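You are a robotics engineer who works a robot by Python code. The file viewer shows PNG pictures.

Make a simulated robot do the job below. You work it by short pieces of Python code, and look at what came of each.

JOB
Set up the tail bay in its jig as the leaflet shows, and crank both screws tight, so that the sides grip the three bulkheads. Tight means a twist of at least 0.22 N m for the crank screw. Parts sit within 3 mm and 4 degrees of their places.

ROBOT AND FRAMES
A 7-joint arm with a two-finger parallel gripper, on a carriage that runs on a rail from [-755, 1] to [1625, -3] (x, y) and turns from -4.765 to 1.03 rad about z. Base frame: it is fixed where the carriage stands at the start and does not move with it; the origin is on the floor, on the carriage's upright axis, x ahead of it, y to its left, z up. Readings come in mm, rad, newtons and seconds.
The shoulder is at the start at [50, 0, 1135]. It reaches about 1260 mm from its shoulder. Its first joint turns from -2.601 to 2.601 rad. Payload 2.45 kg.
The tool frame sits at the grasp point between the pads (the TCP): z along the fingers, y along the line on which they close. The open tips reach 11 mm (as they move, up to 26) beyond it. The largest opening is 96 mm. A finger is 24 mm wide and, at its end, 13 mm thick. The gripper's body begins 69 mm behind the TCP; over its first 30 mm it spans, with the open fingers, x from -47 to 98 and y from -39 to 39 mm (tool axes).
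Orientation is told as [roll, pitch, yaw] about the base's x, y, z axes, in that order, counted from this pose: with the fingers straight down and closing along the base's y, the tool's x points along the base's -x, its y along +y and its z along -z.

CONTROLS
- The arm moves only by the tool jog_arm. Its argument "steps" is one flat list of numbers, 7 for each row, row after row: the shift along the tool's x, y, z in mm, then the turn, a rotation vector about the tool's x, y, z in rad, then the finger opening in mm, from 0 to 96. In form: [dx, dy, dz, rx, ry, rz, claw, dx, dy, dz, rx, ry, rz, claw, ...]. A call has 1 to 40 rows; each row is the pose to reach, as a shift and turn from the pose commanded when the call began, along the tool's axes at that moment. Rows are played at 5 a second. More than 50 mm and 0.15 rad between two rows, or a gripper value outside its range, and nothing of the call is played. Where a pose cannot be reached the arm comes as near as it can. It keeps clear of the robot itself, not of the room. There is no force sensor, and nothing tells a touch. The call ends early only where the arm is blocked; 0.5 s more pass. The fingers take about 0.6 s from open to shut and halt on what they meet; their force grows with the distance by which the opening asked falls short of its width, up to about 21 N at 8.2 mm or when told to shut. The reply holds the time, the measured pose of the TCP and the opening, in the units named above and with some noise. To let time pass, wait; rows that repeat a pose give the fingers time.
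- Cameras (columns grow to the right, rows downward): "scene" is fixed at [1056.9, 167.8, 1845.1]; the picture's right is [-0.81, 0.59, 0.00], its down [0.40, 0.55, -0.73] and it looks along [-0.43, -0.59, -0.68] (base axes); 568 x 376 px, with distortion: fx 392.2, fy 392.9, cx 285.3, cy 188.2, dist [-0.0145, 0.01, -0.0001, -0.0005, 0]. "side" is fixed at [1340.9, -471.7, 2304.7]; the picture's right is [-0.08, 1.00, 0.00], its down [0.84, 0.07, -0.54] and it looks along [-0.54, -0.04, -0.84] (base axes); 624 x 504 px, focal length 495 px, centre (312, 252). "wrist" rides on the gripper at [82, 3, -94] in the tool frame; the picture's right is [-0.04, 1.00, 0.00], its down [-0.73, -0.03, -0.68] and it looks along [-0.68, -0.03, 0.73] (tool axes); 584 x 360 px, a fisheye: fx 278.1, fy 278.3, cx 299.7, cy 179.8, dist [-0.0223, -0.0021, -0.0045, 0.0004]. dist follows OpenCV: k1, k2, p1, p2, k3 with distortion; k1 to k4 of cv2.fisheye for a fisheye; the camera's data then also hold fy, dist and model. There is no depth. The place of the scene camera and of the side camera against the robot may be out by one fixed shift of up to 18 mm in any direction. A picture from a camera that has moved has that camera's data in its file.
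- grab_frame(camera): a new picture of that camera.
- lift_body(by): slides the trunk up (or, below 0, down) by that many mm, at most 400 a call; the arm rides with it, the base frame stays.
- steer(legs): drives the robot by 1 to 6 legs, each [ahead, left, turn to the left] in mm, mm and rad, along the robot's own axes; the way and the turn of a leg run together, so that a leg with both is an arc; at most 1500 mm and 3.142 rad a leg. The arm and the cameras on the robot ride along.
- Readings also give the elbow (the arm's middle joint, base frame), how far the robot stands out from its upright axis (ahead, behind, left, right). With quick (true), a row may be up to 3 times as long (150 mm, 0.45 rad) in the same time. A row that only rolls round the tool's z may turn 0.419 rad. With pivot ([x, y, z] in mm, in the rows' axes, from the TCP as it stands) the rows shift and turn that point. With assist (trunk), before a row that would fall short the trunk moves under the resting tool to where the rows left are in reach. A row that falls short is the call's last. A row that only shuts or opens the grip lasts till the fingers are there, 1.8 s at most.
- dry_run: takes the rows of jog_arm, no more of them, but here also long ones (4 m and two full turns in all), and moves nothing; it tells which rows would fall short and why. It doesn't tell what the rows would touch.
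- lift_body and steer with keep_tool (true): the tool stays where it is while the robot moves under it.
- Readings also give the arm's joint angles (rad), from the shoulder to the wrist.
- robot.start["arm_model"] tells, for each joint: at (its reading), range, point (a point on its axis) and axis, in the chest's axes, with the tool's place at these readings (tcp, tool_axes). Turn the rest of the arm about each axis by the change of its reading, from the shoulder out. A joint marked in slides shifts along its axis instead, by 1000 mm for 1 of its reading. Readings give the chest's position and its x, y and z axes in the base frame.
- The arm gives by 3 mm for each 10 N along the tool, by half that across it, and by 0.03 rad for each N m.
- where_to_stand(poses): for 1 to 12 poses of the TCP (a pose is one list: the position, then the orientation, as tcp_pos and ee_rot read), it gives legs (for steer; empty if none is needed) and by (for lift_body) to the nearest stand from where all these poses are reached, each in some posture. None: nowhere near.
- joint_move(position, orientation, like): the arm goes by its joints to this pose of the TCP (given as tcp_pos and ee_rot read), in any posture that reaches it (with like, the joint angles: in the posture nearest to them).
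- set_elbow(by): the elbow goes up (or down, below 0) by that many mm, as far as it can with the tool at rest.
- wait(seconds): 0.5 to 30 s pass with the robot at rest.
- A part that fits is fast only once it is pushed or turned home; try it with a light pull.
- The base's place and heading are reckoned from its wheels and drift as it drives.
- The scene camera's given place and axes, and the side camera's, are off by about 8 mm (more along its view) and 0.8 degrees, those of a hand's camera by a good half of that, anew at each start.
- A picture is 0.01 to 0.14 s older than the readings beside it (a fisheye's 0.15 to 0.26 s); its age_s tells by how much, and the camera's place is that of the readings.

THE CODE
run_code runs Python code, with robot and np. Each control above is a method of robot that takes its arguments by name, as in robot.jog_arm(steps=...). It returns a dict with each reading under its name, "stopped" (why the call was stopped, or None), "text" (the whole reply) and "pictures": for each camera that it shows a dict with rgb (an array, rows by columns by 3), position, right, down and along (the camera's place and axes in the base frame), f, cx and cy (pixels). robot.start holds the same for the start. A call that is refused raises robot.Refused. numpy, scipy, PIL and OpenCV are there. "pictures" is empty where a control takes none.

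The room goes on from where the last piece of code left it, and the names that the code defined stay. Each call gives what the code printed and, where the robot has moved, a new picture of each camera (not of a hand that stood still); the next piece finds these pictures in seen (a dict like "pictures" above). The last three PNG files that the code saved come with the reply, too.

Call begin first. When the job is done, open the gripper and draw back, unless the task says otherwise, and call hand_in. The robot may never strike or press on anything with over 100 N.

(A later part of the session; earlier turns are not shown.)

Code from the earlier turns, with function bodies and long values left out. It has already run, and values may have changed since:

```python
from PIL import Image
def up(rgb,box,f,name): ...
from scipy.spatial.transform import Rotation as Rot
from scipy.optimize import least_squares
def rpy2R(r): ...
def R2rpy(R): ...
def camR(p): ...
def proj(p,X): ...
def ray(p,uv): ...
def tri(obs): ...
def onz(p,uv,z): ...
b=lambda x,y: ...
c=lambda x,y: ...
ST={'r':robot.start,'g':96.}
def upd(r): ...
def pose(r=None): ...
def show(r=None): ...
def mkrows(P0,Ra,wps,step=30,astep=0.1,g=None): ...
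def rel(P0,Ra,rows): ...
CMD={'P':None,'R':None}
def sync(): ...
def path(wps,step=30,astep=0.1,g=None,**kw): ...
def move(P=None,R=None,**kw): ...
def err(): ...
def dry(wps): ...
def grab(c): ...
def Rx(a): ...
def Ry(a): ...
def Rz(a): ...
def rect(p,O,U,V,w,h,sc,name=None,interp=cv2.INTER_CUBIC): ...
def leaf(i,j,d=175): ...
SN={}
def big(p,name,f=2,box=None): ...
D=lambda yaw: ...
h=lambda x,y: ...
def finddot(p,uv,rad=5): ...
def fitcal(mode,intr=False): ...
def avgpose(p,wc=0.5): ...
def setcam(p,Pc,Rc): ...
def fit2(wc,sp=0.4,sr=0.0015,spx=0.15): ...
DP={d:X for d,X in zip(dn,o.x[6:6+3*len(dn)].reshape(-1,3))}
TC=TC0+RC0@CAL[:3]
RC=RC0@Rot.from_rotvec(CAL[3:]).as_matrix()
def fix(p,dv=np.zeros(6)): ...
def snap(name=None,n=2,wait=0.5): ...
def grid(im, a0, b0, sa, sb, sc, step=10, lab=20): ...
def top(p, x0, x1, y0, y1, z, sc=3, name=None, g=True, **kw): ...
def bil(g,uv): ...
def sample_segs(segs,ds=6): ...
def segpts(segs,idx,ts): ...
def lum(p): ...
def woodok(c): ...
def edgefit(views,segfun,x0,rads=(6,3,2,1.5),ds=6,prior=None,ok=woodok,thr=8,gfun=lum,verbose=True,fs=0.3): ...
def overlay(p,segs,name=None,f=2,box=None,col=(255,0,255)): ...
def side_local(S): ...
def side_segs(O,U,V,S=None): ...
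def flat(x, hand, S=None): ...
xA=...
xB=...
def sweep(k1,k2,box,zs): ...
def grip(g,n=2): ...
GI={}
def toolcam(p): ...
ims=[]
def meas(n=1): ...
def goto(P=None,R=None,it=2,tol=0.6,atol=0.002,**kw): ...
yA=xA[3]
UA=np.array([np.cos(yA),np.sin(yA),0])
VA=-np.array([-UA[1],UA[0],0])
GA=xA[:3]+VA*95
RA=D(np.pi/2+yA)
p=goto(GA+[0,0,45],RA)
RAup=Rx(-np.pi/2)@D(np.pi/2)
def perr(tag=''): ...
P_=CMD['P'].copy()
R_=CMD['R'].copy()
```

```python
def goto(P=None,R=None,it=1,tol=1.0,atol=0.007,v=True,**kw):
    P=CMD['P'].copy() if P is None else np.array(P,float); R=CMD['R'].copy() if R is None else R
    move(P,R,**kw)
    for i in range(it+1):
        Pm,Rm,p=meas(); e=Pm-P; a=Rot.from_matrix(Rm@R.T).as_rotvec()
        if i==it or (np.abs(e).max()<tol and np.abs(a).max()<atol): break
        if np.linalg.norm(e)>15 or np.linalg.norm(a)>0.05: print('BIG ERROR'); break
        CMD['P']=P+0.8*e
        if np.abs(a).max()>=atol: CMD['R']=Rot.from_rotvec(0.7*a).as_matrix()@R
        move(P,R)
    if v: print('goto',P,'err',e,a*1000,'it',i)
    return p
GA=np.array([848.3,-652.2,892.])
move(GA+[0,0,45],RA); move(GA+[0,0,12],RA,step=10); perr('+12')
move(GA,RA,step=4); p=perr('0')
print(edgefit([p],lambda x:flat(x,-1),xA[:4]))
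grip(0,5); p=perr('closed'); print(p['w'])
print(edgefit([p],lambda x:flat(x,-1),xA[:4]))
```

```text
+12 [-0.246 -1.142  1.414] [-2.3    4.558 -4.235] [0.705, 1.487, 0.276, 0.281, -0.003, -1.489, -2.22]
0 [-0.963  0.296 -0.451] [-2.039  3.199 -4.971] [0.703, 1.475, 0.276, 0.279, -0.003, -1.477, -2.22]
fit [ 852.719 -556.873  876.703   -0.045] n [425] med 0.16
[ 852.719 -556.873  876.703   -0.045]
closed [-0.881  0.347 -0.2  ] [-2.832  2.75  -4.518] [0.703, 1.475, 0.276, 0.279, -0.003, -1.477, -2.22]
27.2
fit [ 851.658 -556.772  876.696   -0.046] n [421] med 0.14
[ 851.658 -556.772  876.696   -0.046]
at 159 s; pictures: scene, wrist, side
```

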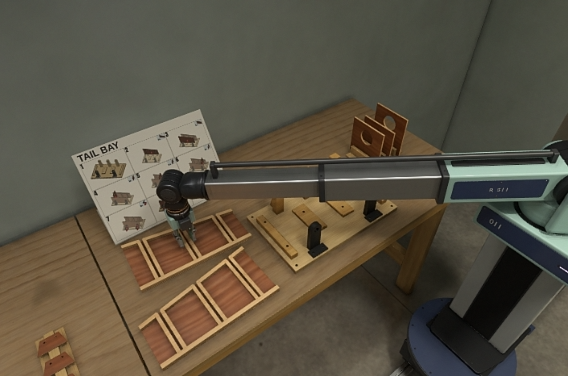

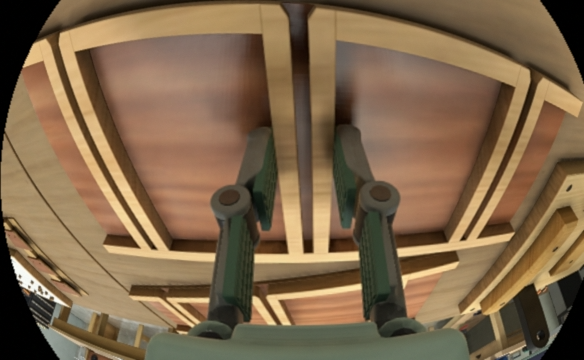

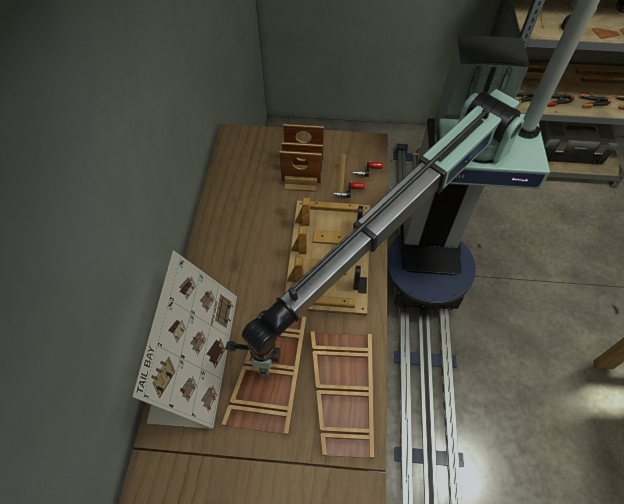

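```python
def T4(P,R):
    T=np.eye(4); T[:3,:3]=R; T[:3,3]=P; return T
def dT(x,T,c=np.zeros(3)):
    # small change of T: shift x[:3], turn x[3:6] (parent axes) about the point c (own axes)
    R=Rot.from_rotvec(x[3:6]).as_matrix()@T[:3,:3]; return T4(T[:3,3]+T[:3,:3]@c-R@c+x[:3],R)
def segsT(T): return side_segs(T[:3,3],T[:3,0],T[:3,1])
def fit_side(views,T0,rads=(6,3,2,1.5),prior=None,**kw):
    c=np.array([0,85,0.])
    x=edgefit(views,lambda x:segsT(dT(x,T0,c)),np.zeros(6),rads=rads,prior=prior,**kw); return dT(x,T0,c)
def flatT(x,hand):
    U=np.array([np.cos(x[3]),np.sin(x[3]),0]); V=hand*np.array([-U[1],U[0],0]); return T4(x[:3],np.c_[U,V,np.cross(U,V)])
TA_w=fit_side([p],flatT([851.658,-556.772,876.696,-0.046],-1))
TA_t=np.linalg.inv(T4(p['Pt'],p['Rt']))@TA_w; print(TA_t)
move(GA+[0,0,30],RA,step=5); p=perr('lift'); print(p['w'])
TA_t=fit_side([toolcam(p)],TA_t); print(TA_t)
overlay(toolcam(p),segsT(TA_t),'a.png')
```

```text
fit [ 0.007 -0.154 -0.007  0.002 -0.    -0.   ] n [421] med 0.13
[[ -0.004   1.     -0.005 -95.07 ]
 [ -1.     -0.004  -0.003   0.468]
 [ -0.003   0.005   1.     14.624]
 [  0.      0.      0.      1.   ]]
lift [-0.708 -1.019  0.939] [-3.297  4.531 -3.659] [0.703, 1.504, 0.274, 0.279, -0.005, -1.504, -2.22]
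27.2
fit [ 0.224 -0.066 -0.013 -0.    -0.001 -0.001] n [389] med 0.13
[[ -0.005   1.     -0.006 -94.845]
 [ -1.     -0.005  -0.002   0.46 ]
 [ -0.002   0.006   1.     14.556]
 [  0.      0.      0.      1.   ]]
at 161 s; pictures: scene, wrist, side, a.png
```

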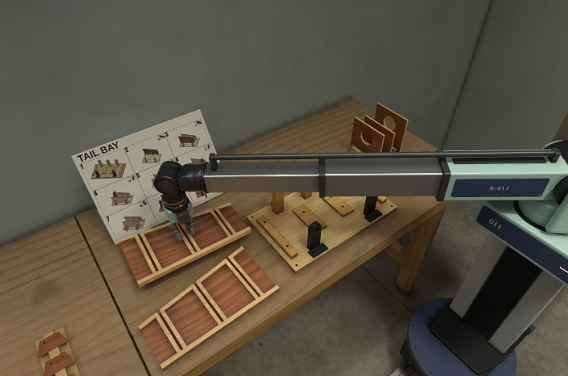

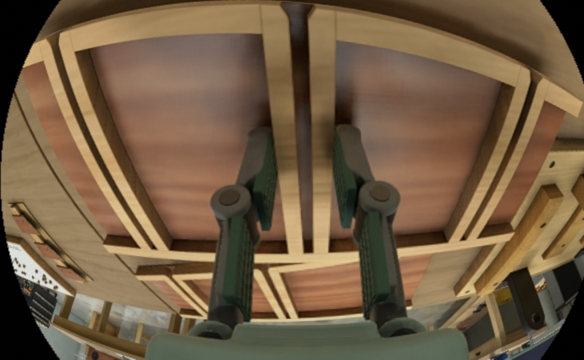

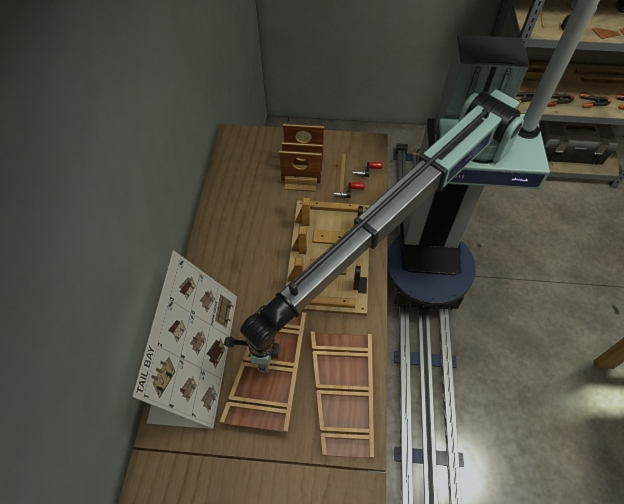

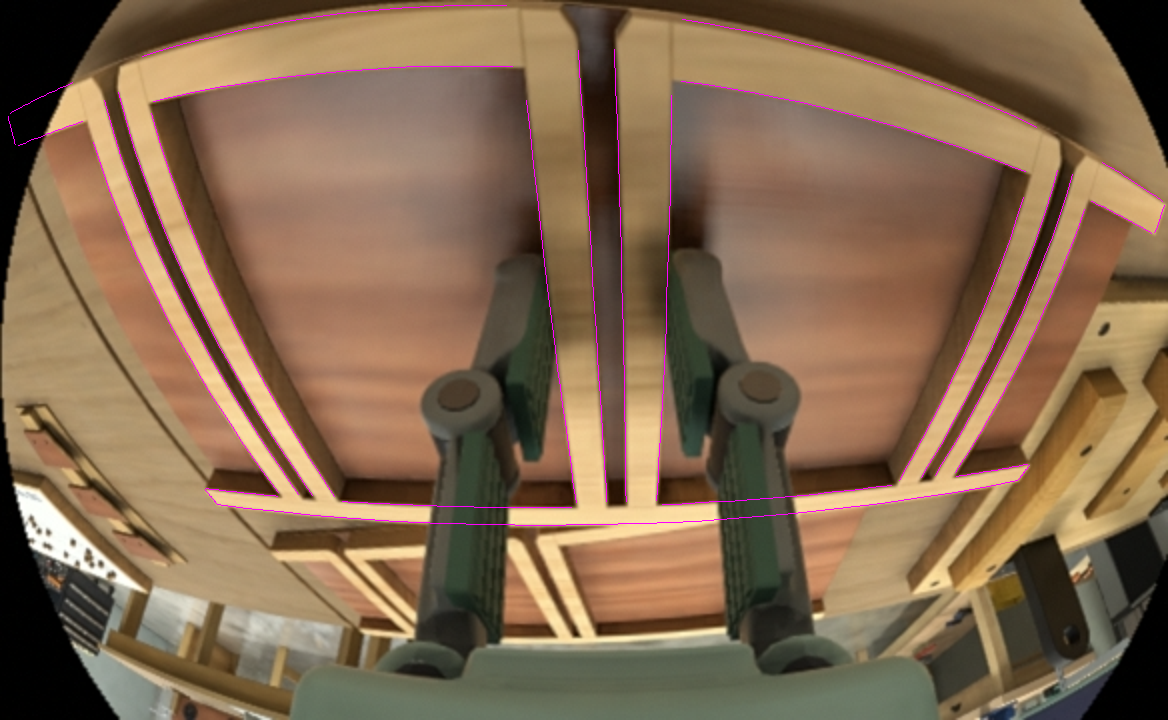

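```python
move([830,-620,1000],RA,step=20); move([780,-540,1150],RA,step=25); show()
move([760,-520,1150],RAup,step=20,astep=0.07); show()
move([425,-520,1150],RAup,step=25); p=perr('over'); show()
TA_t=fit_side([toolcam(p)],TA_t); print(TA_t)
```

```text
t 164.9 tcp [781.2, -540.5, 1151.1] rot [0.004, 0.003, 1.521] w 27.2 q [0.654, 1.751, 0.22, 0.223, -0.005, -1.751, -2.173] base [25.0, -1.0, 0.004] chest z 1205.8 stop None
t 170.0 tcp [762.9, -520.1, 1150.0] rot [2.348, 1.562, -2.368] w 27.2 q [0.419, 1.494, 0.145, 0.148, -1.609, -1.162, -1.491] base [25.0, -1.0, 0.004] chest z 1205.8 stop None
over [ 1.577  1.353 -0.336] [-2.967  6.749 -9.689] [0.71, 1.452, 0.003, 0.005, -1.674, -0.881, -1.419]
t 173.9 tcp [426.5, -519.8, 1150.8] rot [2.019, 1.564, -2.703] w 27.2 q [0.71, 1.452, 0.003, 0.005, -1.674, -0.881, -1.419] base [25.0, -1.0, 0.004] chest z 1205.8 stop None
fit [ 0.401 -0.024  0.068 -0.     0.002  0.001] n [346] med 0.12
[[ -0.004   1.     -0.004 -94.446]
 [ -1.     -0.004  -0.002   0.358]
 [ -0.002   0.004   1.     14.835]
 [  0.      0.      0.      1.   ]]
at 174 s; pictures: scene, wrist, side
```

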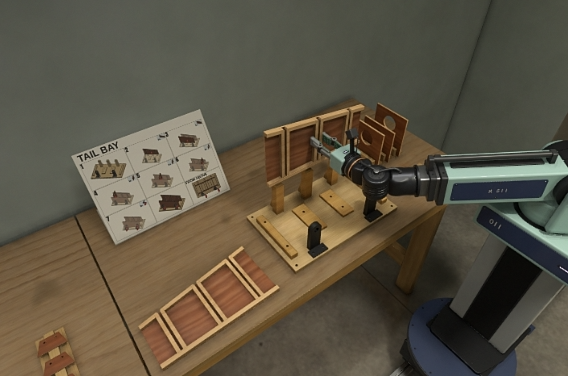

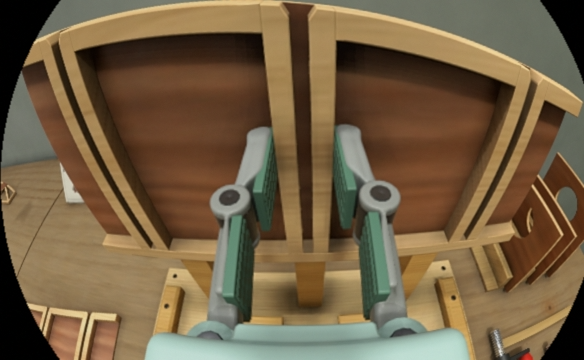

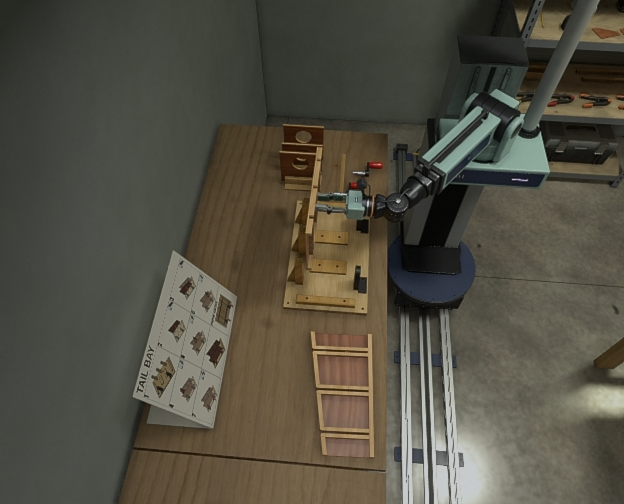

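```python
def locate(p,extra=None,v=True,sp=0.7,sr=0.0015,rad=4):
    obs=[]
    for d,X in DP.items():
        if (X-p['position'])@p['along']<10: continue
        u=proj(p,X)[0]; uv=finddot(p,u,rad)
        if uv is not None and np.linalg.norm(uv-u)<rad: obs.append((d,X,uv))
    Pt,Rt=p['Pt'],p['Rt']
    def cam(x):
        R=Rot.from_rotvec(x[3:]).as_matrix()@Rt; P=Pt+x[:3]; q=setcam(p,P+R@TC,R@RC); q['Pt'],q['Rt']=P,R; return q
    if not obs:
        if v: print('no dots')
        return p
    Xs=np.array([o[1] for o in obs]); U=np.array([o[2] for o in obs])
    o=least_squares(lambda x:np.r_[(proj(cam(x),Xs)-U).ravel()/0.15,x[:3]/sp,x[3:]/sr],np.zeros(6),x_scale='jac',loss='soft_l1',f_scale=2)
    if v: print('dots',[a[0] for a in obs],'corr',o.x[:3],o.x[3:]*1000,'res',np.abs(o.fun[:-6]*.15).max().round(2))
    return cam(o.x)
def TT(p): return T4(p['Pt'],p['Rt'])
def rep(T,Tg):
    print('  off',T[:3,3]-Tg[:3,3],'rot',Rot.from_matrix(T[:3,:3]@Tg[:3,:3].T).as_rotvec()*1000)
TAg=T4([424.7,-553.6,879.2],np.array([[1,0,0],[0,0,1],[0,-1,0.]]).T)
def toolfor(Tobj,Tin,d=(0,0,0)):
    T=Tobj@np.linalg.inv(Tin); return T[:3,3]+d,T[:3,:3]
P,R=toolfor(TAg,TA_t,[0,10,37])
p=goto([P[0],P[1],1150],R,atol=0.005); p=goto(P,R,step=15,atol=0.005); show()
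q=locate(p); TA_t=fit_side([toolcam(p)],TA_t); rep(TT(q)@TA_t,TAg)
big(p,'a.png')
```

```text
goto [ 424.727 -528.431 1150.   ] err [-0.537  0.616  1.764] [-1.695  4.804 -1.469] it 1
goto [ 424.727 -528.431 1010.588] err [-1.19   0.869 -0.32 ] [-0.574  3.595 -0.409] it 1
t 179.9 tcp [422.7, -528.0, 1009.6] rot [-2.97, 1.568, -1.401] w 27.2 q [0.731, 1.173, 0.023, 0.024, -1.906, -0.915, -1.056] base [25.0, -1.0, 0.004] chest z 1205.8 stop None
dots ['r1f', 'r1n', 'r2f'] corr [ 1.645 -1.64   1.378] [-0.09  1.43 -1.85] res 1.23
fit [-0.019  0.022 -0.008  0.    -0.001  0.   ] n [359] med 0.1
  off [-0.061  9.242 38.047] rot [ 0.134  4.899 -2.109]
at 180 s; pictures: scene, wrist, side, a.png
```

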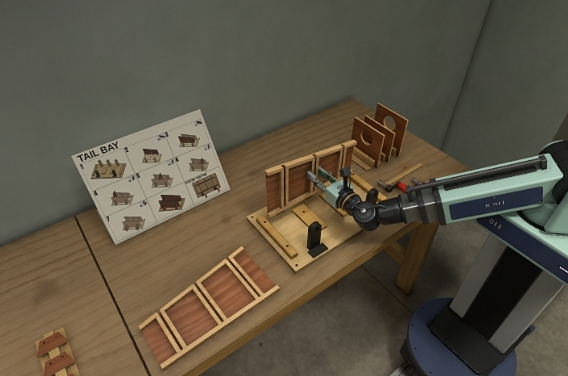

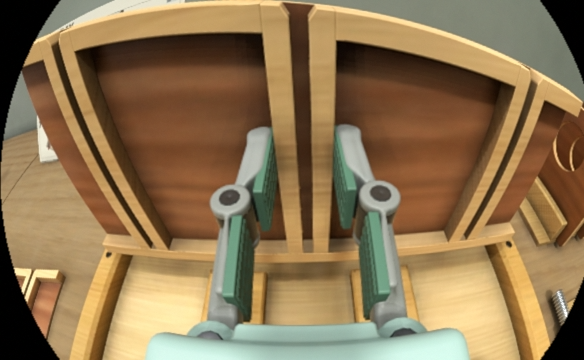

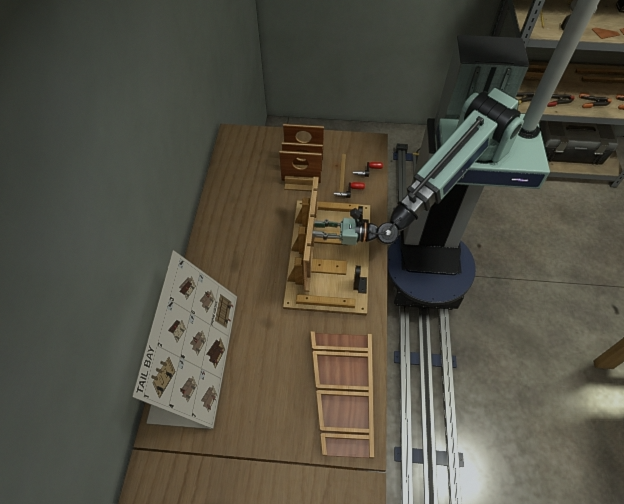

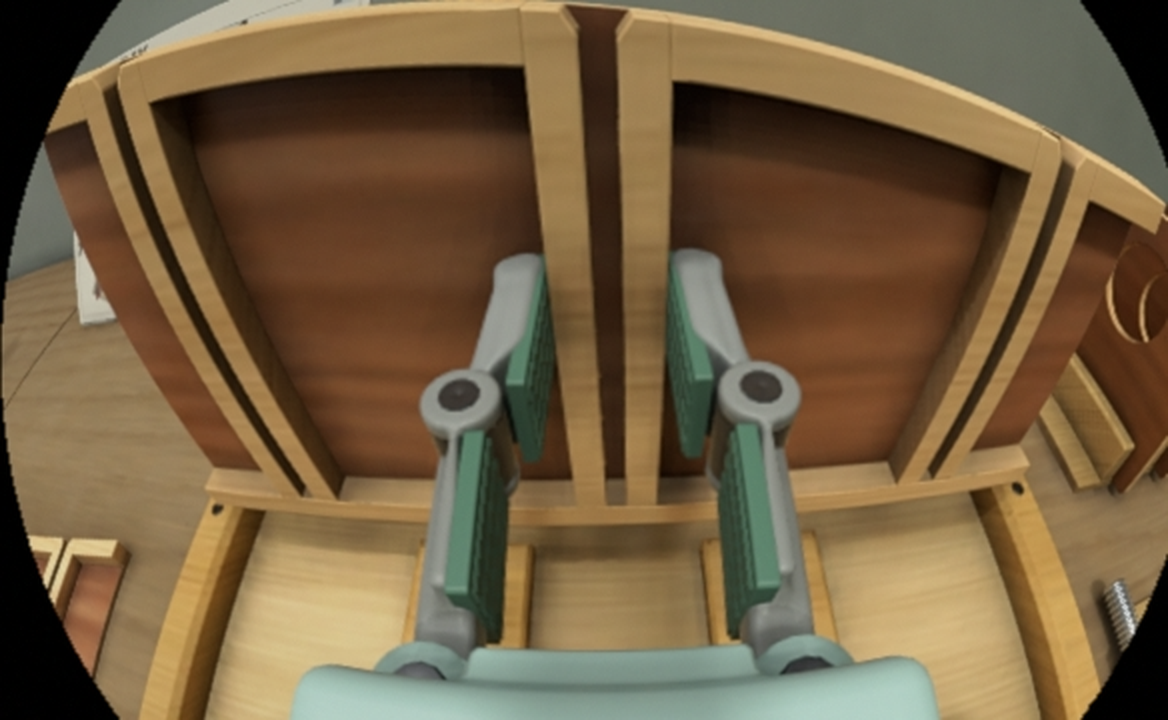

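```python
def jig_segs():
    S=[]
    def rectz(x0,x1,y0,y1,z): return [((x0,y0,z),(x1,y0,z)),((x1,y0,z),(x1,y1,z)),((x1,y1,z),(x0,y1,z)),((x0,y1,z),(x0,y0,z))]
    S+=rectz(219,243.5,-586,-395,879.2)+rectz(606,630.5,-586,-395,879.2)
    S+=rectz(339.5,389.5,-551.5,-429.5,879.2)+rectz(459.5,509.5,-551.5,-429.5,879.2)
    return S
P,R=toolfor(TAg,TA_t,[0.5,4,24])
p=goto(P,R,step=5,it=0); q=locate(p); TA_t=fit_side([toolcam(p)],TA_t); rep(TT(q)@TA_t,TAg); rep(TT(p)@TA_t,TAg)
def ends(p,name='a.png'):
    Image.fromarray(np.hstack([overlay(p,jig_segs(),None,6,(70,200,190,320)),overlay(p,jig_segs(),None,6,(430,190,550,310))])).save(name)
ends(p)
```

```text
goto [ 425.252 -534.432  997.595] err [-0.299  0.428 -0.285] [-0.365  3.312  0.416] it 0
dots ['r1f', 'r2f'] corr [ 0.598 -0.992  1.403] [-0.436 -0.302  0.885] res 0.04
fit [-0.008 -0.002 -0.003  0.    -0.    -0.   ] n [357] med 0.1
  off [ 0.529  3.387 25.116] rot [-0.529  3.034  1.332]
  off [-0.112  4.421 23.706] rot [-0.092  3.336  0.447]
at 181 s; pictures: scene, wrist, side, a.png
```

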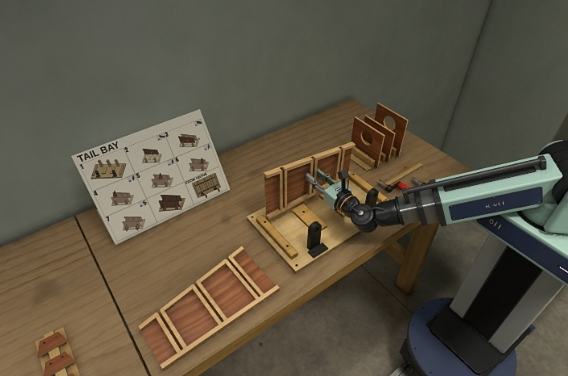

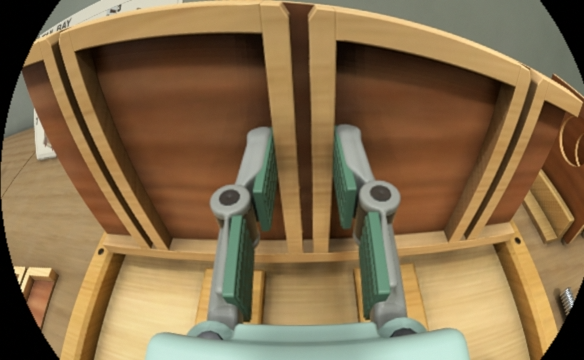

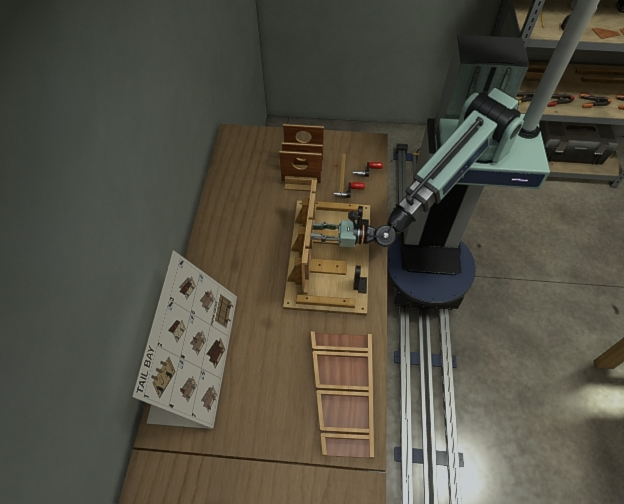

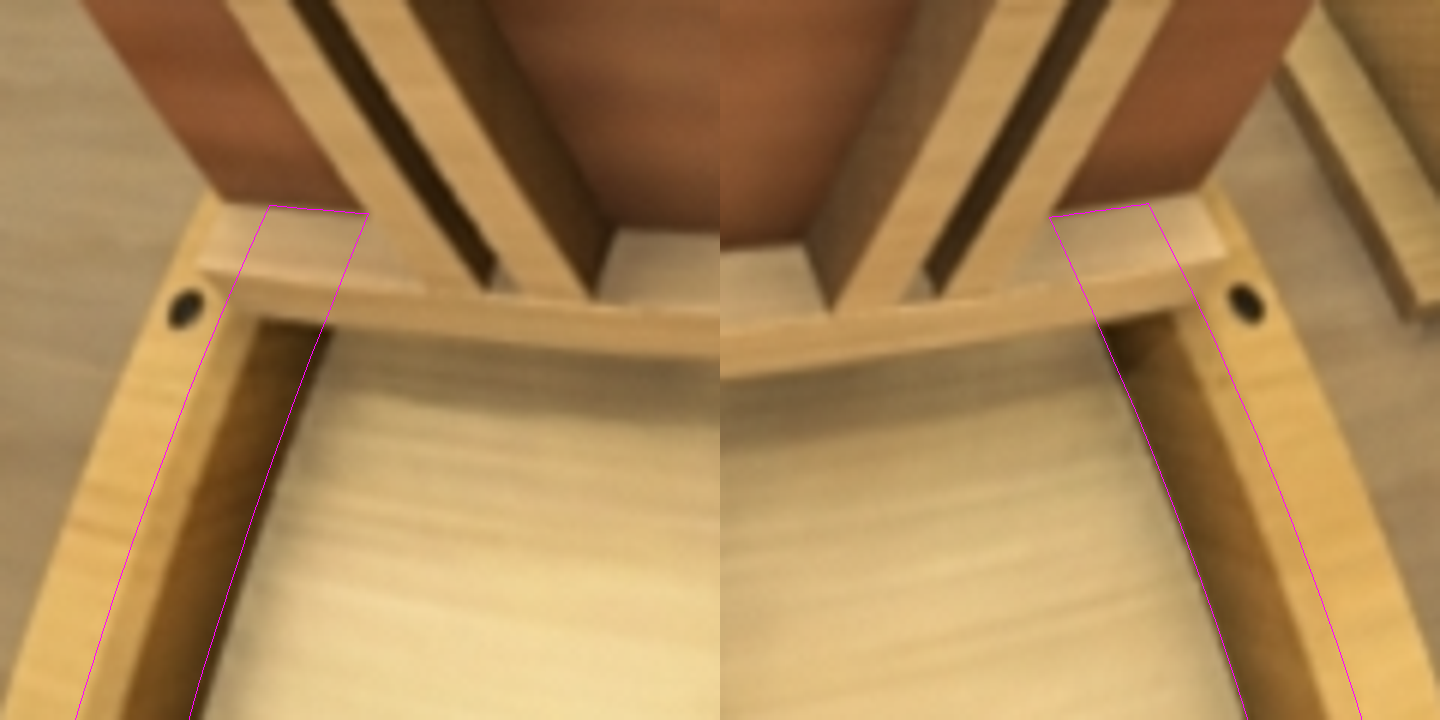

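```python
TA_t0=TA_t.copy()
def stepA(d):
    global TA_t
    P,R=toolfor(TAg,TA_t0,d); move(P,R,step=3); p=perr(str(d)); q=locate(p,v=False)
    TA_t=fit_side([toolcam(p)],TA_t,rads=(3,2,1.5),verbose=False); print('  slip',end=''); rep(TA_t,TA_t0); rep(TT(q)@TA_t,TAg)
    return p,np.linalg.norm(TA_t[:3,3]-TA_t0[:3,3])
for d in ([0,2,16],[0,0.5,13],[0,0.3,9],[0,0.3,5],[0,0.3,2]):
    p,sl=stepA(d)
    if sl>1.5 or abs(p['Pt'][2]-CMD['P'][2])>2: break
ends(p)
```

```text
[0, 2, 16] [0.102 1.25  1.04 ] [ 0.292  3.253 -1.411] [0.744, 1.141, 0.03, 0.031, -1.937, -0.915, -1.012]
  slip  off [ 0.001  0.006 -0.009] rot [ 0.085 -0.088  0.037]
  off [ 0.015  1.25  17.549] rot [-0.13   3.927  0.933]
[0, 0.5, 13] [0.517 0.79  0.28 ] [0.23  3.379 0.857] [0.745, 1.136, 0.03, 0.033, -1.941, -0.915, -1.007]
  slip  off [ 0.011 -0.014 -0.08 ] rot [-0.809 -0.816  0.169]
  off [ 0.24   0.101 14.315] rot [0.626 3.204 0.077]
[0, 0.3, 9] [-0.534  1.885  0.436] [-0.118  4.868 -0.181] [0.745, 1.129, 0.031, 0.033, -1.948, -0.918, -0.998]
  slip  off [ 0.022 -0.029 -0.052] rot [-0.969 -0.568  0.207]
  off [ 0.029  0.386 10.293] rot [-0.015  4.005 -0.32 ]
[0, 0.3, 5] [ 0.35   0.712 -1.005] [0.409 3.441 0.851] [0.745, 1.121, 0.031, 0.035, -1.953, -0.92, -0.99]
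  slip  off [ 0.036 -0.051 -0.004] rot [-1.094 -0.088  0.362]
  off [0.065 0.163 5.564] rot [ 0.177  3.224 -0.033]
[0, 0.3, 2] [-0.503  1.863  0.522] [ 1.711  3.468 -0.869] [0.745, 1.117, 0.033, 0.035, -1.957, -0.922, -0.984]
  slip  off [ 0.01  -0.021 -0.063] rot [-0.848 -0.704  0.23 ]
  off [0.138 0.276 3.087] rot [1.98  3.191 0.334]
at 188 s; pictures: scene, wrist, side, a.png
```

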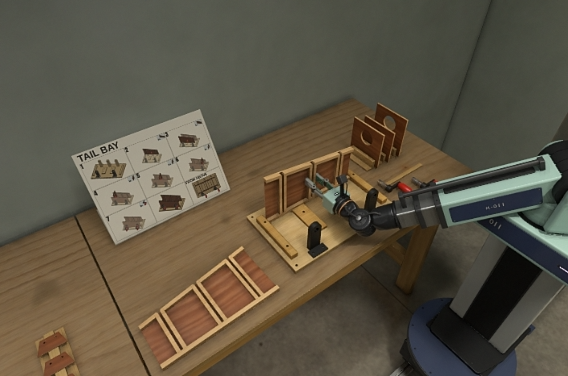

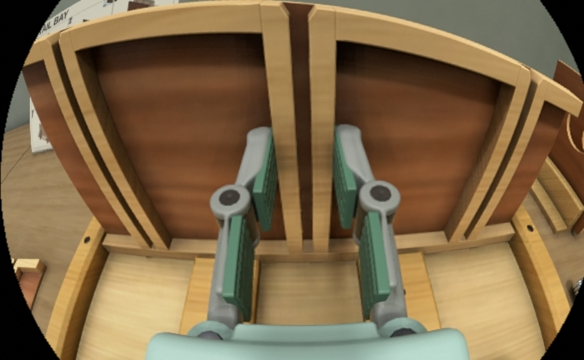

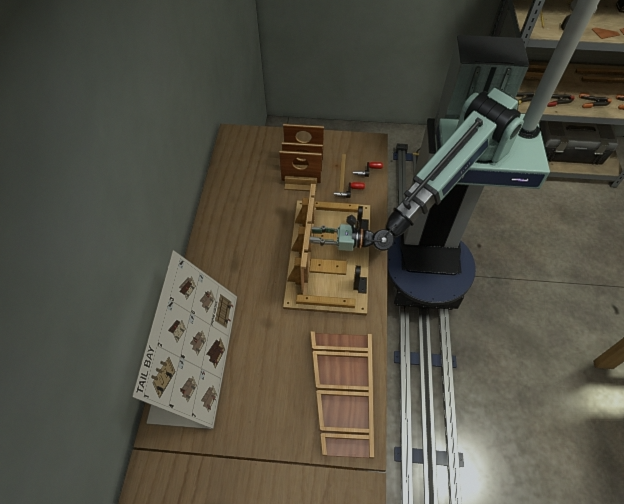

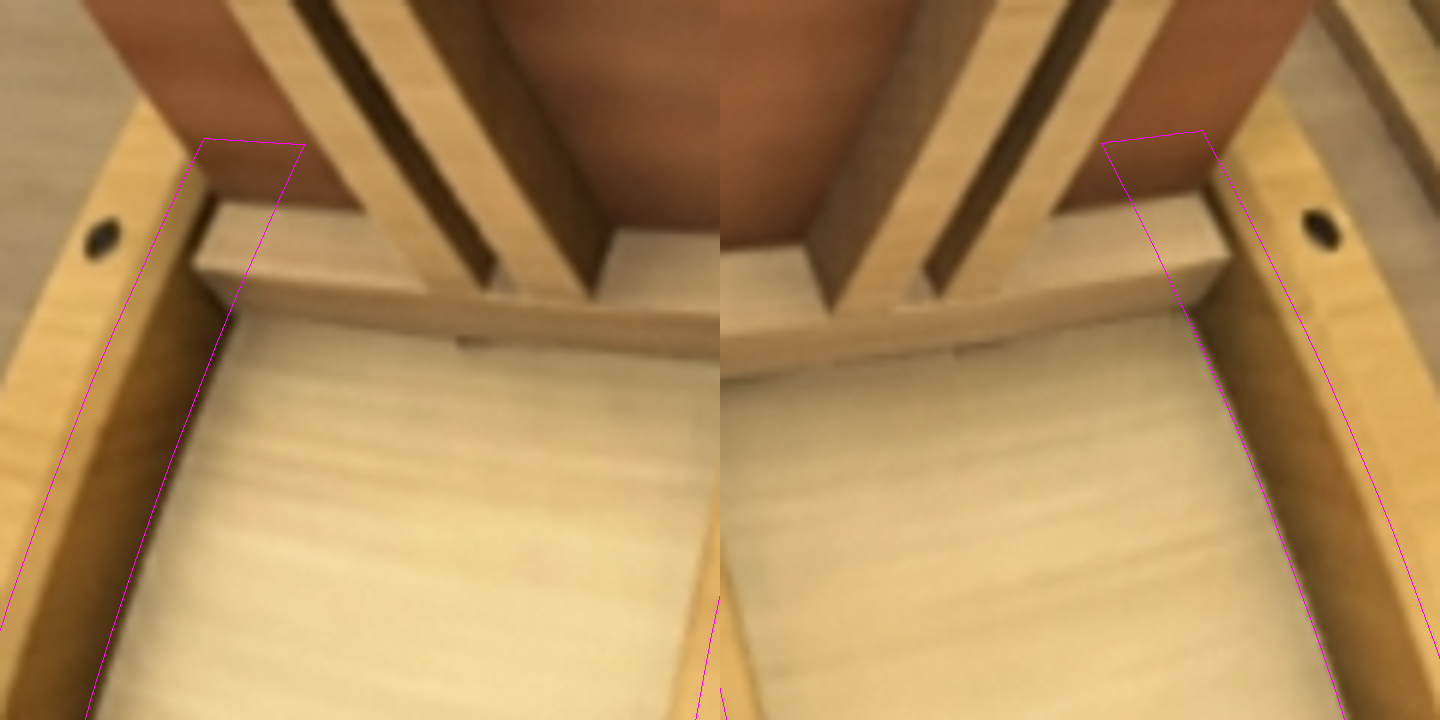

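```python
for d in ([0,0.3,0],[0,0.3,-1]): p,sl=stepA(d)
grip(34,2); grip(44,2); p=perr('open'); q=locate(p); TA=fit_side([q],TAg); rep(TA,TAg)
move(CMD['P']+[0,25,0],step=6); p=perr('back'); q=locate(p); TA=fit_side([q],TAg); rep(TA,TAg)
dry([(CMD['P']+[60,0,150],CMD['R']),([560,-480,1150],CMD['R']),([760,-460,1120],CMD['R']),([760,-460,1120],D(np.pi/2))])
```

```text
[0, 0.3, 0] [-0.143  1.552 -0.201] [-0.276  2.993 -0.294] [0.745, 1.114, 0.033, 0.037, -1.958, -0.923, -0.979]
  slip  off [ 0.002 -0.028 -0.121] rot [-1.015 -1.211  0.348]
  off [0.177 0.193 0.614] rot [0.531 2.732 0.16 ]
[0, 0.3, -1] [-0.1    1.589  0.574] [-0.943  2.117 -0.134] [0.745, 1.112, 0.033, 0.037, -1.958, -0.925, -0.977]
  slip  off [-0.001 -0.043 -0.143] rot [-1.118 -1.438  0.325]
  off [0.279 0.19  0.424] rot [ 0.092  1.757 -0.131]
open [-0.1    1.587  0.534] [-1.171  2.035 -0.109] [0.745, 1.112, 0.033, 0.037, -1.958, -0.925, -0.977]
dots ['r1f', 'r2f'] corr [ 0.481 -1.694  0.817] [-0.401  0.012  1.108] res 0.05
fit [ 0.406  0.114  0.442  0.     0.002 -0.   ] n [314] med 0.09
  off [0.269 0.15  0.443] rot [ 0.429  1.609 -0.239]
back [-0.048  0.941  1.078] [-0.053  2.953  0.005] [0.705, 1.098, 0.026, 0.028, -1.941, -0.962, -0.977]
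dots ['r1f', 'r2f', 'r2n'] corr [-0.097 -1.297  0.785] [ 0.247 -0.838  1.353] res 0.19
fit [ 0.609  0.173  0.549  0.002  0.002 -0.   ] n [346] med 0.11
  off [0.459 0.344 0.549] rot [ 2.021  1.763 -0.154]
every row is in reach
at 194 s; pictures: scene, wrist, side
```

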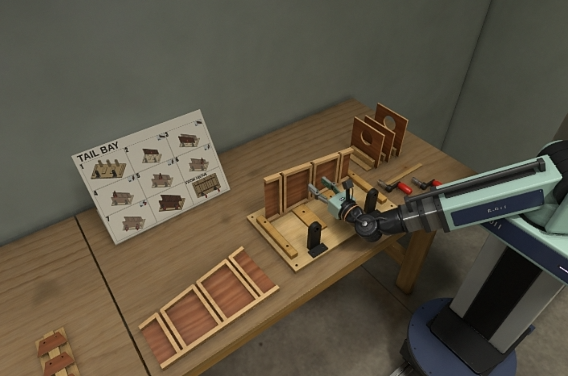

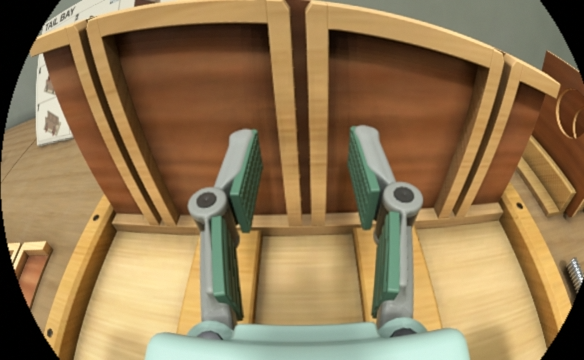

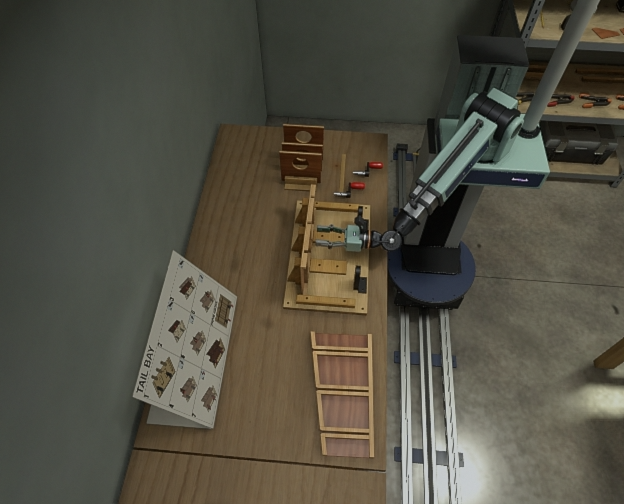

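```python
move(CMD['P']+[20,5,70],step=15); move([560,-480,1150],step=25); move([760,-460,1120]); move([800,-440,1100],D(np.pi/2),astep=0.12); show()
yB=xB[3]-np.pi; TB=flatT([893.1,-333.05,877.3,xB[3]],1); RB=D(np.pi/2+yB)
GB=TB[:3,3]+TB[:3,1]*88; GB[2]=892
p=goto(GB+[0,0,45],RB); TB=fit_side([p],TB); print(TB)
GB=TB[:3,3]+TB[:3,1]*88; GB[2]=TB[2,3]+15; print(GB)
overlay(p,segsT(TB),'a.png')
```

```text
t 202.9 tcp [800.4, -438.4, 1101.4] rot [-0.001, -0.003, 1.571] w 43.6 q [0.548, 1.702, 0.195, 0.199, 0.003, -1.702, -2.115] base [25.0, -1.0, 0.004] chest z 1205.8 stop None
goto [ 896.513 -420.984  937.   ] err [-0.981 -0.514  0.205] [1.538 1.735 0.303] it 1
fit [ 0.274 -0.886  0.32   0.002  0.     0.   ] n [375] med 0.13
[[  -0.999    0.039    0.     893.346]
 [  -0.039   -0.999   -0.002 -333.937]
 [   0.      -0.002    1.     877.754]
 [   0.       0.       0.       1.   ]]
[ 896.788 -421.87   892.754]
at 206 s; pictures: scene, wrist, side, a.png
```

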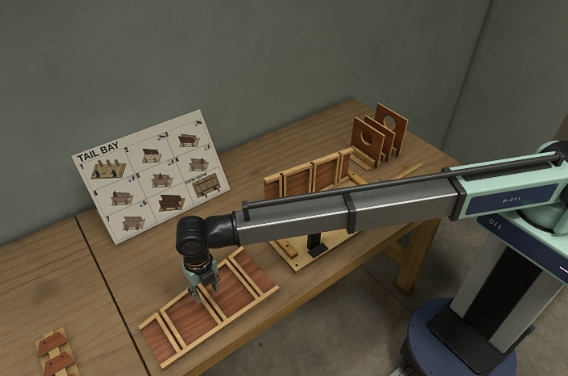

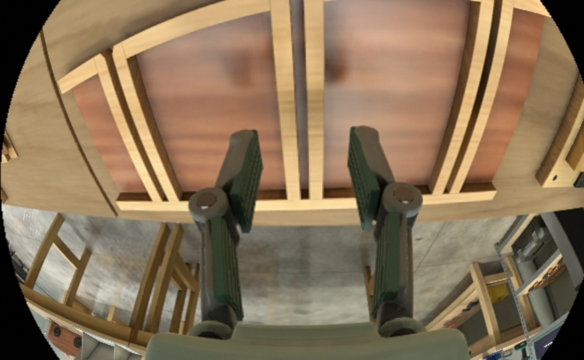

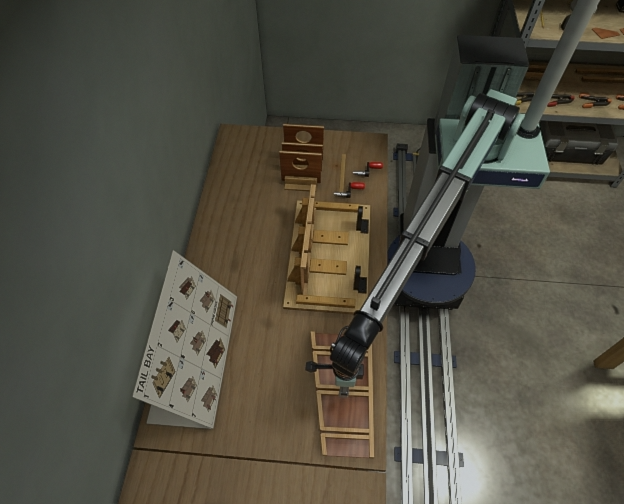

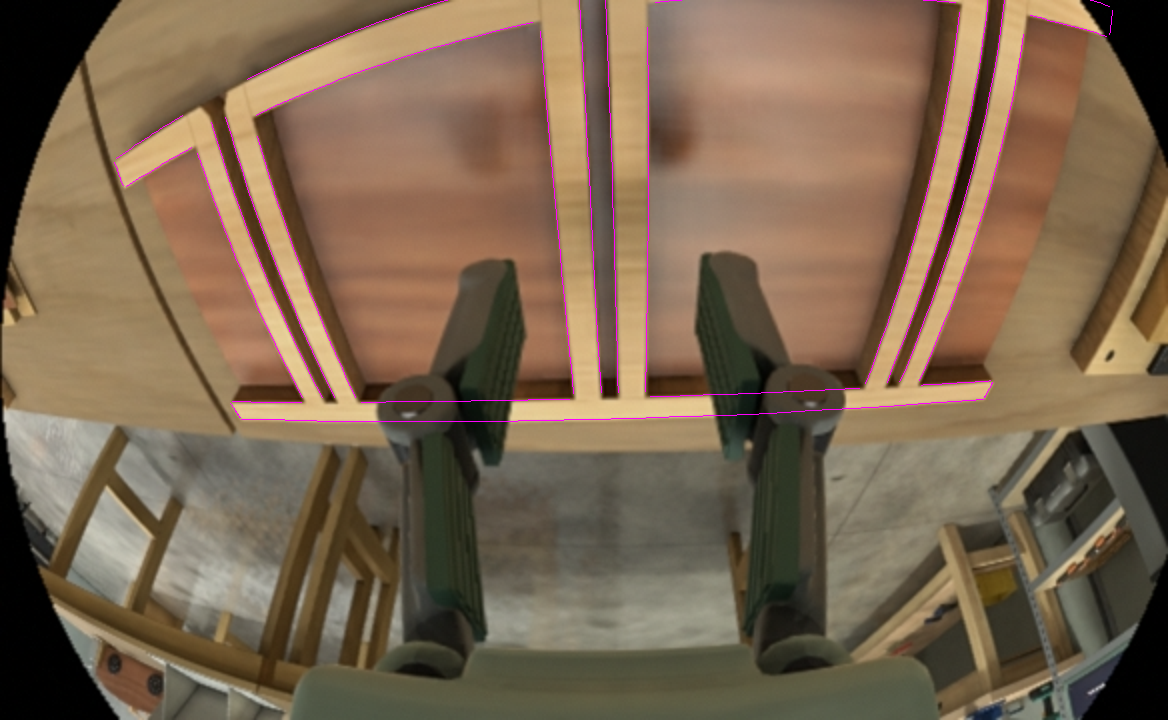

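```python
move(GB+[0.5,0,12],RB,step=10); move(GB+[0.5,0,0],RB,step=4); grip(0,5); p=perr('closed'); print(p['w'])
TB_t=fit_side([toolcam(p)],np.linalg.inv(TT(p))@TB); print(TB_t)
move(GB+[0,0,20],step=5); move([885,-440,960],step=15); p=perr('up'); TB_t=fit_side([toolcam(p)],TB_t); print(TB_t,p['w'])
path([([885,-440,960],D(0.5)),([885,-440,960],D(-0.5)),([885,-440,960],D(-np.pi/2))],astep=0.08); p=perr('turned'); TB_t=fit_side([toolcam(p)],TB_t); print(TB_t,p['w'])
```

```text
closed [-0.412  0.101 -0.424] [ 2.577  1.037 -0.683] [0.48, 1.466, 0.234, 0.236, 0.002, -1.468, -2.086]
27.2
fit [-1.085 -0.028  0.749 -0.001 -0.002  0.   ] n [405] med 0.11
[[  0.001   1.      0.001 -88.951]
 [  1.     -0.001   0.      0.118]
 [ -0.      0.001  -1.     15.42 ]
 [  0.      0.      0.      1.   ]]
up [-2.111 -0.472 -0.77 ] [1.154 0.738 0.688] [0.503, 1.538, 0.23, 0.232, 0.002, -1.539, -2.108]
fit [ 0.031  0.022 -0.017  0.    -0.     0.   ] n [399] med 0.12
[[  0.001   1.      0.001 -88.92 ]
 [  1.     -0.001   0.      0.131]
 [  0.      0.001  -1.     15.391]
 [  0.      0.      0.      1.   ]] 27.2
turned [-0.904 -1.049 -0.024] [1.787 5.329 0.175] [0.501, 1.539, 0.23, 0.232, -0.002, -1.543, 1.073]
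fit [ 0.022 -0.072  0.021 -0.     0.001 -0.001] n [384] med 0.1
[[  0.001   1.      0.    -88.898]
 [  1.     -0.001   0.      0.124]
 [ -0.      0.     -1.     15.456]
 [  0.      0.      0.      1.   ]] 27.2
at 223 s; pictures: scene, wrist, side
```

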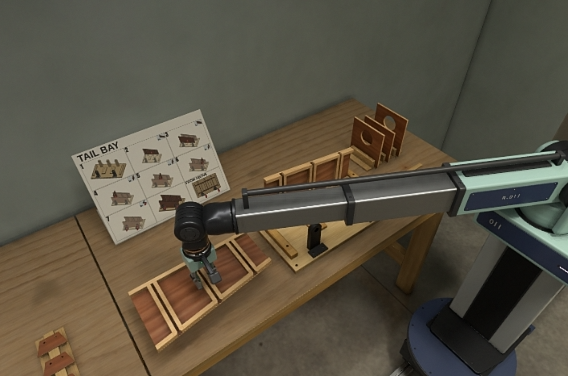

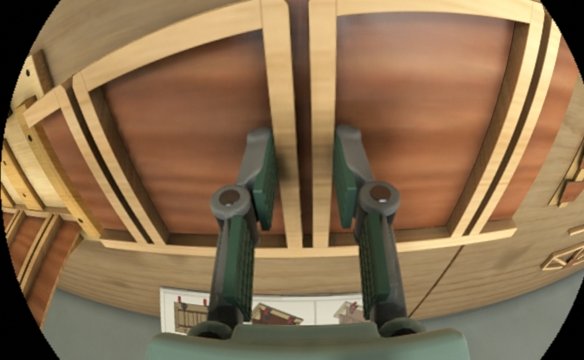

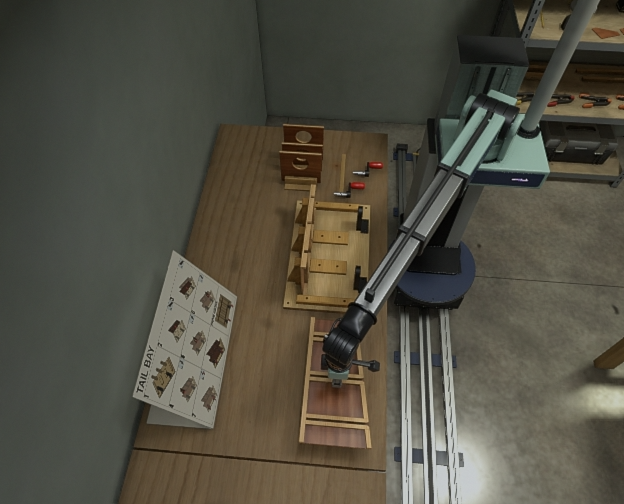

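```python
Rv=D(-np.pi/2)
p=goto([870,-317,905],Rv,step=15)
move([870,-317,892.3],step=3); p=perr('down')
grip(36,2); grip(46,2); move([870,-317,940],step=10); p=perr('up'); SN['b1']=p
TB=fit_side([p],flatT([870,-406,877.3,0],1)); print(TB)
move([870,-300,1020],step=20); p=snap('b2'); TB=fit_side([SN['b1'],p],TB); print(TB)
Rp=Rx(-np.pi/2)@D(0)
dry([([870,-150,1000],D(0)),([870,-150,1000],Rp),([870,-180,869],Rp),([870,-250,869],Rp),([870,-250,1000],Rp),([800,-350,1150],D(0)),([425,-421,1190],D(0)),([425,-421,1035],D(0))])
```

```text
goto [ 870. -317.  905.] err [ 0.271  0.14  -0.401] [1.949 4.715 0.044] it 1
down [-0.008 -0.597  0.214] [1.069 1.512 0.126] [0.384, 1.457, 0.199, 0.201, 0.0, -1.459, 1.19]
up [-0.542 -0.472 -1.1  ] [1.461 1.402 1.027] [0.384, 1.511, 0.197, 0.199, 0.0, -1.513, 1.19]
fit [-0.066 -0.546 -0.666 -0.    -0.001  0.002] n [381] med 0.09
[[   1.      -0.002   -0.001  870.111]
 [   0.002    1.       0.    -406.546]
 [   0.001   -0.       1.     876.673]
 [   0.       0.       0.       1.   ]]
fit [-0.183 -0.123  0.031 -0.    -0.001 -0.001] n [383, 415] med 0.17
[[   1.      -0.002   -0.002  869.884]
 [   0.002    1.       0.001 -406.669]
 [   0.002   -0.001    1.     876.711]
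 [   0.       0.       0.       1.   ]]
every row is in reach
at 235 s; pictures: scene, wrist, side
```

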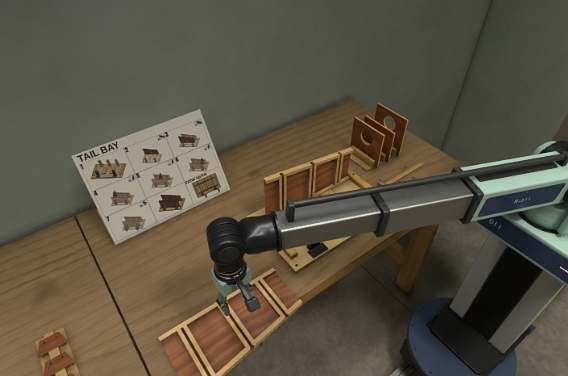

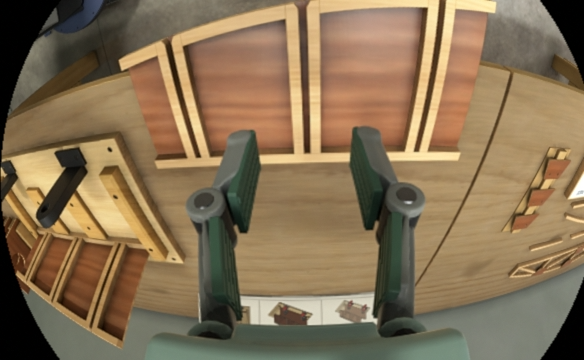

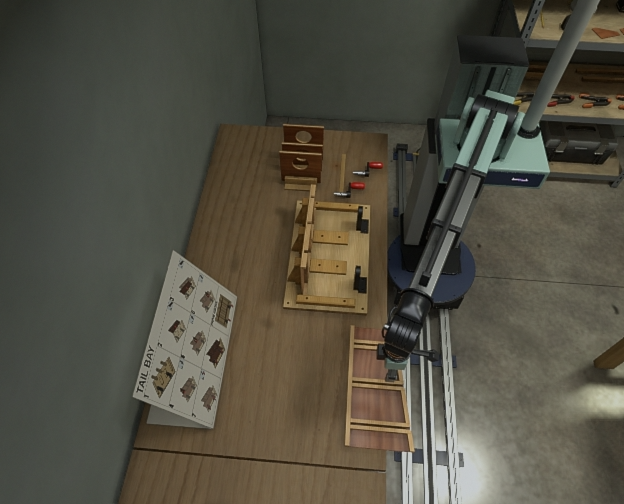

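```python
move([870,-170,1020],D(0),astep=0.12); move([870,-170,1000],Rp); show()
p=goto([869.6,-180,869],Rp,step=20); show(); SN['b3']=p
def side_top_segs(T):
    # top face of the upper longeron (outward dirs in that face), w=0 rib face, w=-16 outer skin for W=+rib side
    return None
def boxside(T,sg):
    # wire model; sg=+1 if W (third axis) points from the skin to the ribs
    out=[]; M=lambda u,v,w:T[:3,3]+T[:3,:3]@[u,v,-sg*w]; H=lambda u:165.1+.1389*u
    for w in(0,16):
        out+=[(M(-180,0,w),M(180,0,w)),(M(-180,H(-180),w),M(180,H(180),w)),(M(-180,0,w),M(-180,H(-180),w)),(M(180,0,w),M(180,H(180),w))]
    for u in(-180,-126,-114,-6,6,114,126,180): out.append((M(u,H(u),0),M(u,H(u),16)))
    return out
overlay(p,boxside(TB,1),'a.png')
```

```text
t 242.1 tcp [869.4, -170.2, 999.9] rot [-1.566, 0.0, 0.001] w 45.5 q [-0.054, 1.319, 0.18, 0.182, -1.552, -1.625, 0.251] base [25.0, -1.0, 0.004] chest z 1205.8 stop None
goto [ 869.6 -180.   869. ] err [-0.066  0.111  1.023] [ 1.883  1.211 -0.504] it 1
t 245.5 tcp [870.1, -179.9, 869.0] rot [-1.571, -0.001, 0.001] w 45.5 q [-0.044, 1.171, 0.201, 0.202, -1.552, -1.613, 0.4] base [25.0, -1.0, 0.004] chest z 1205.8 stop None
at 245 s; pictures: scene, wrist, side, a.png
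```

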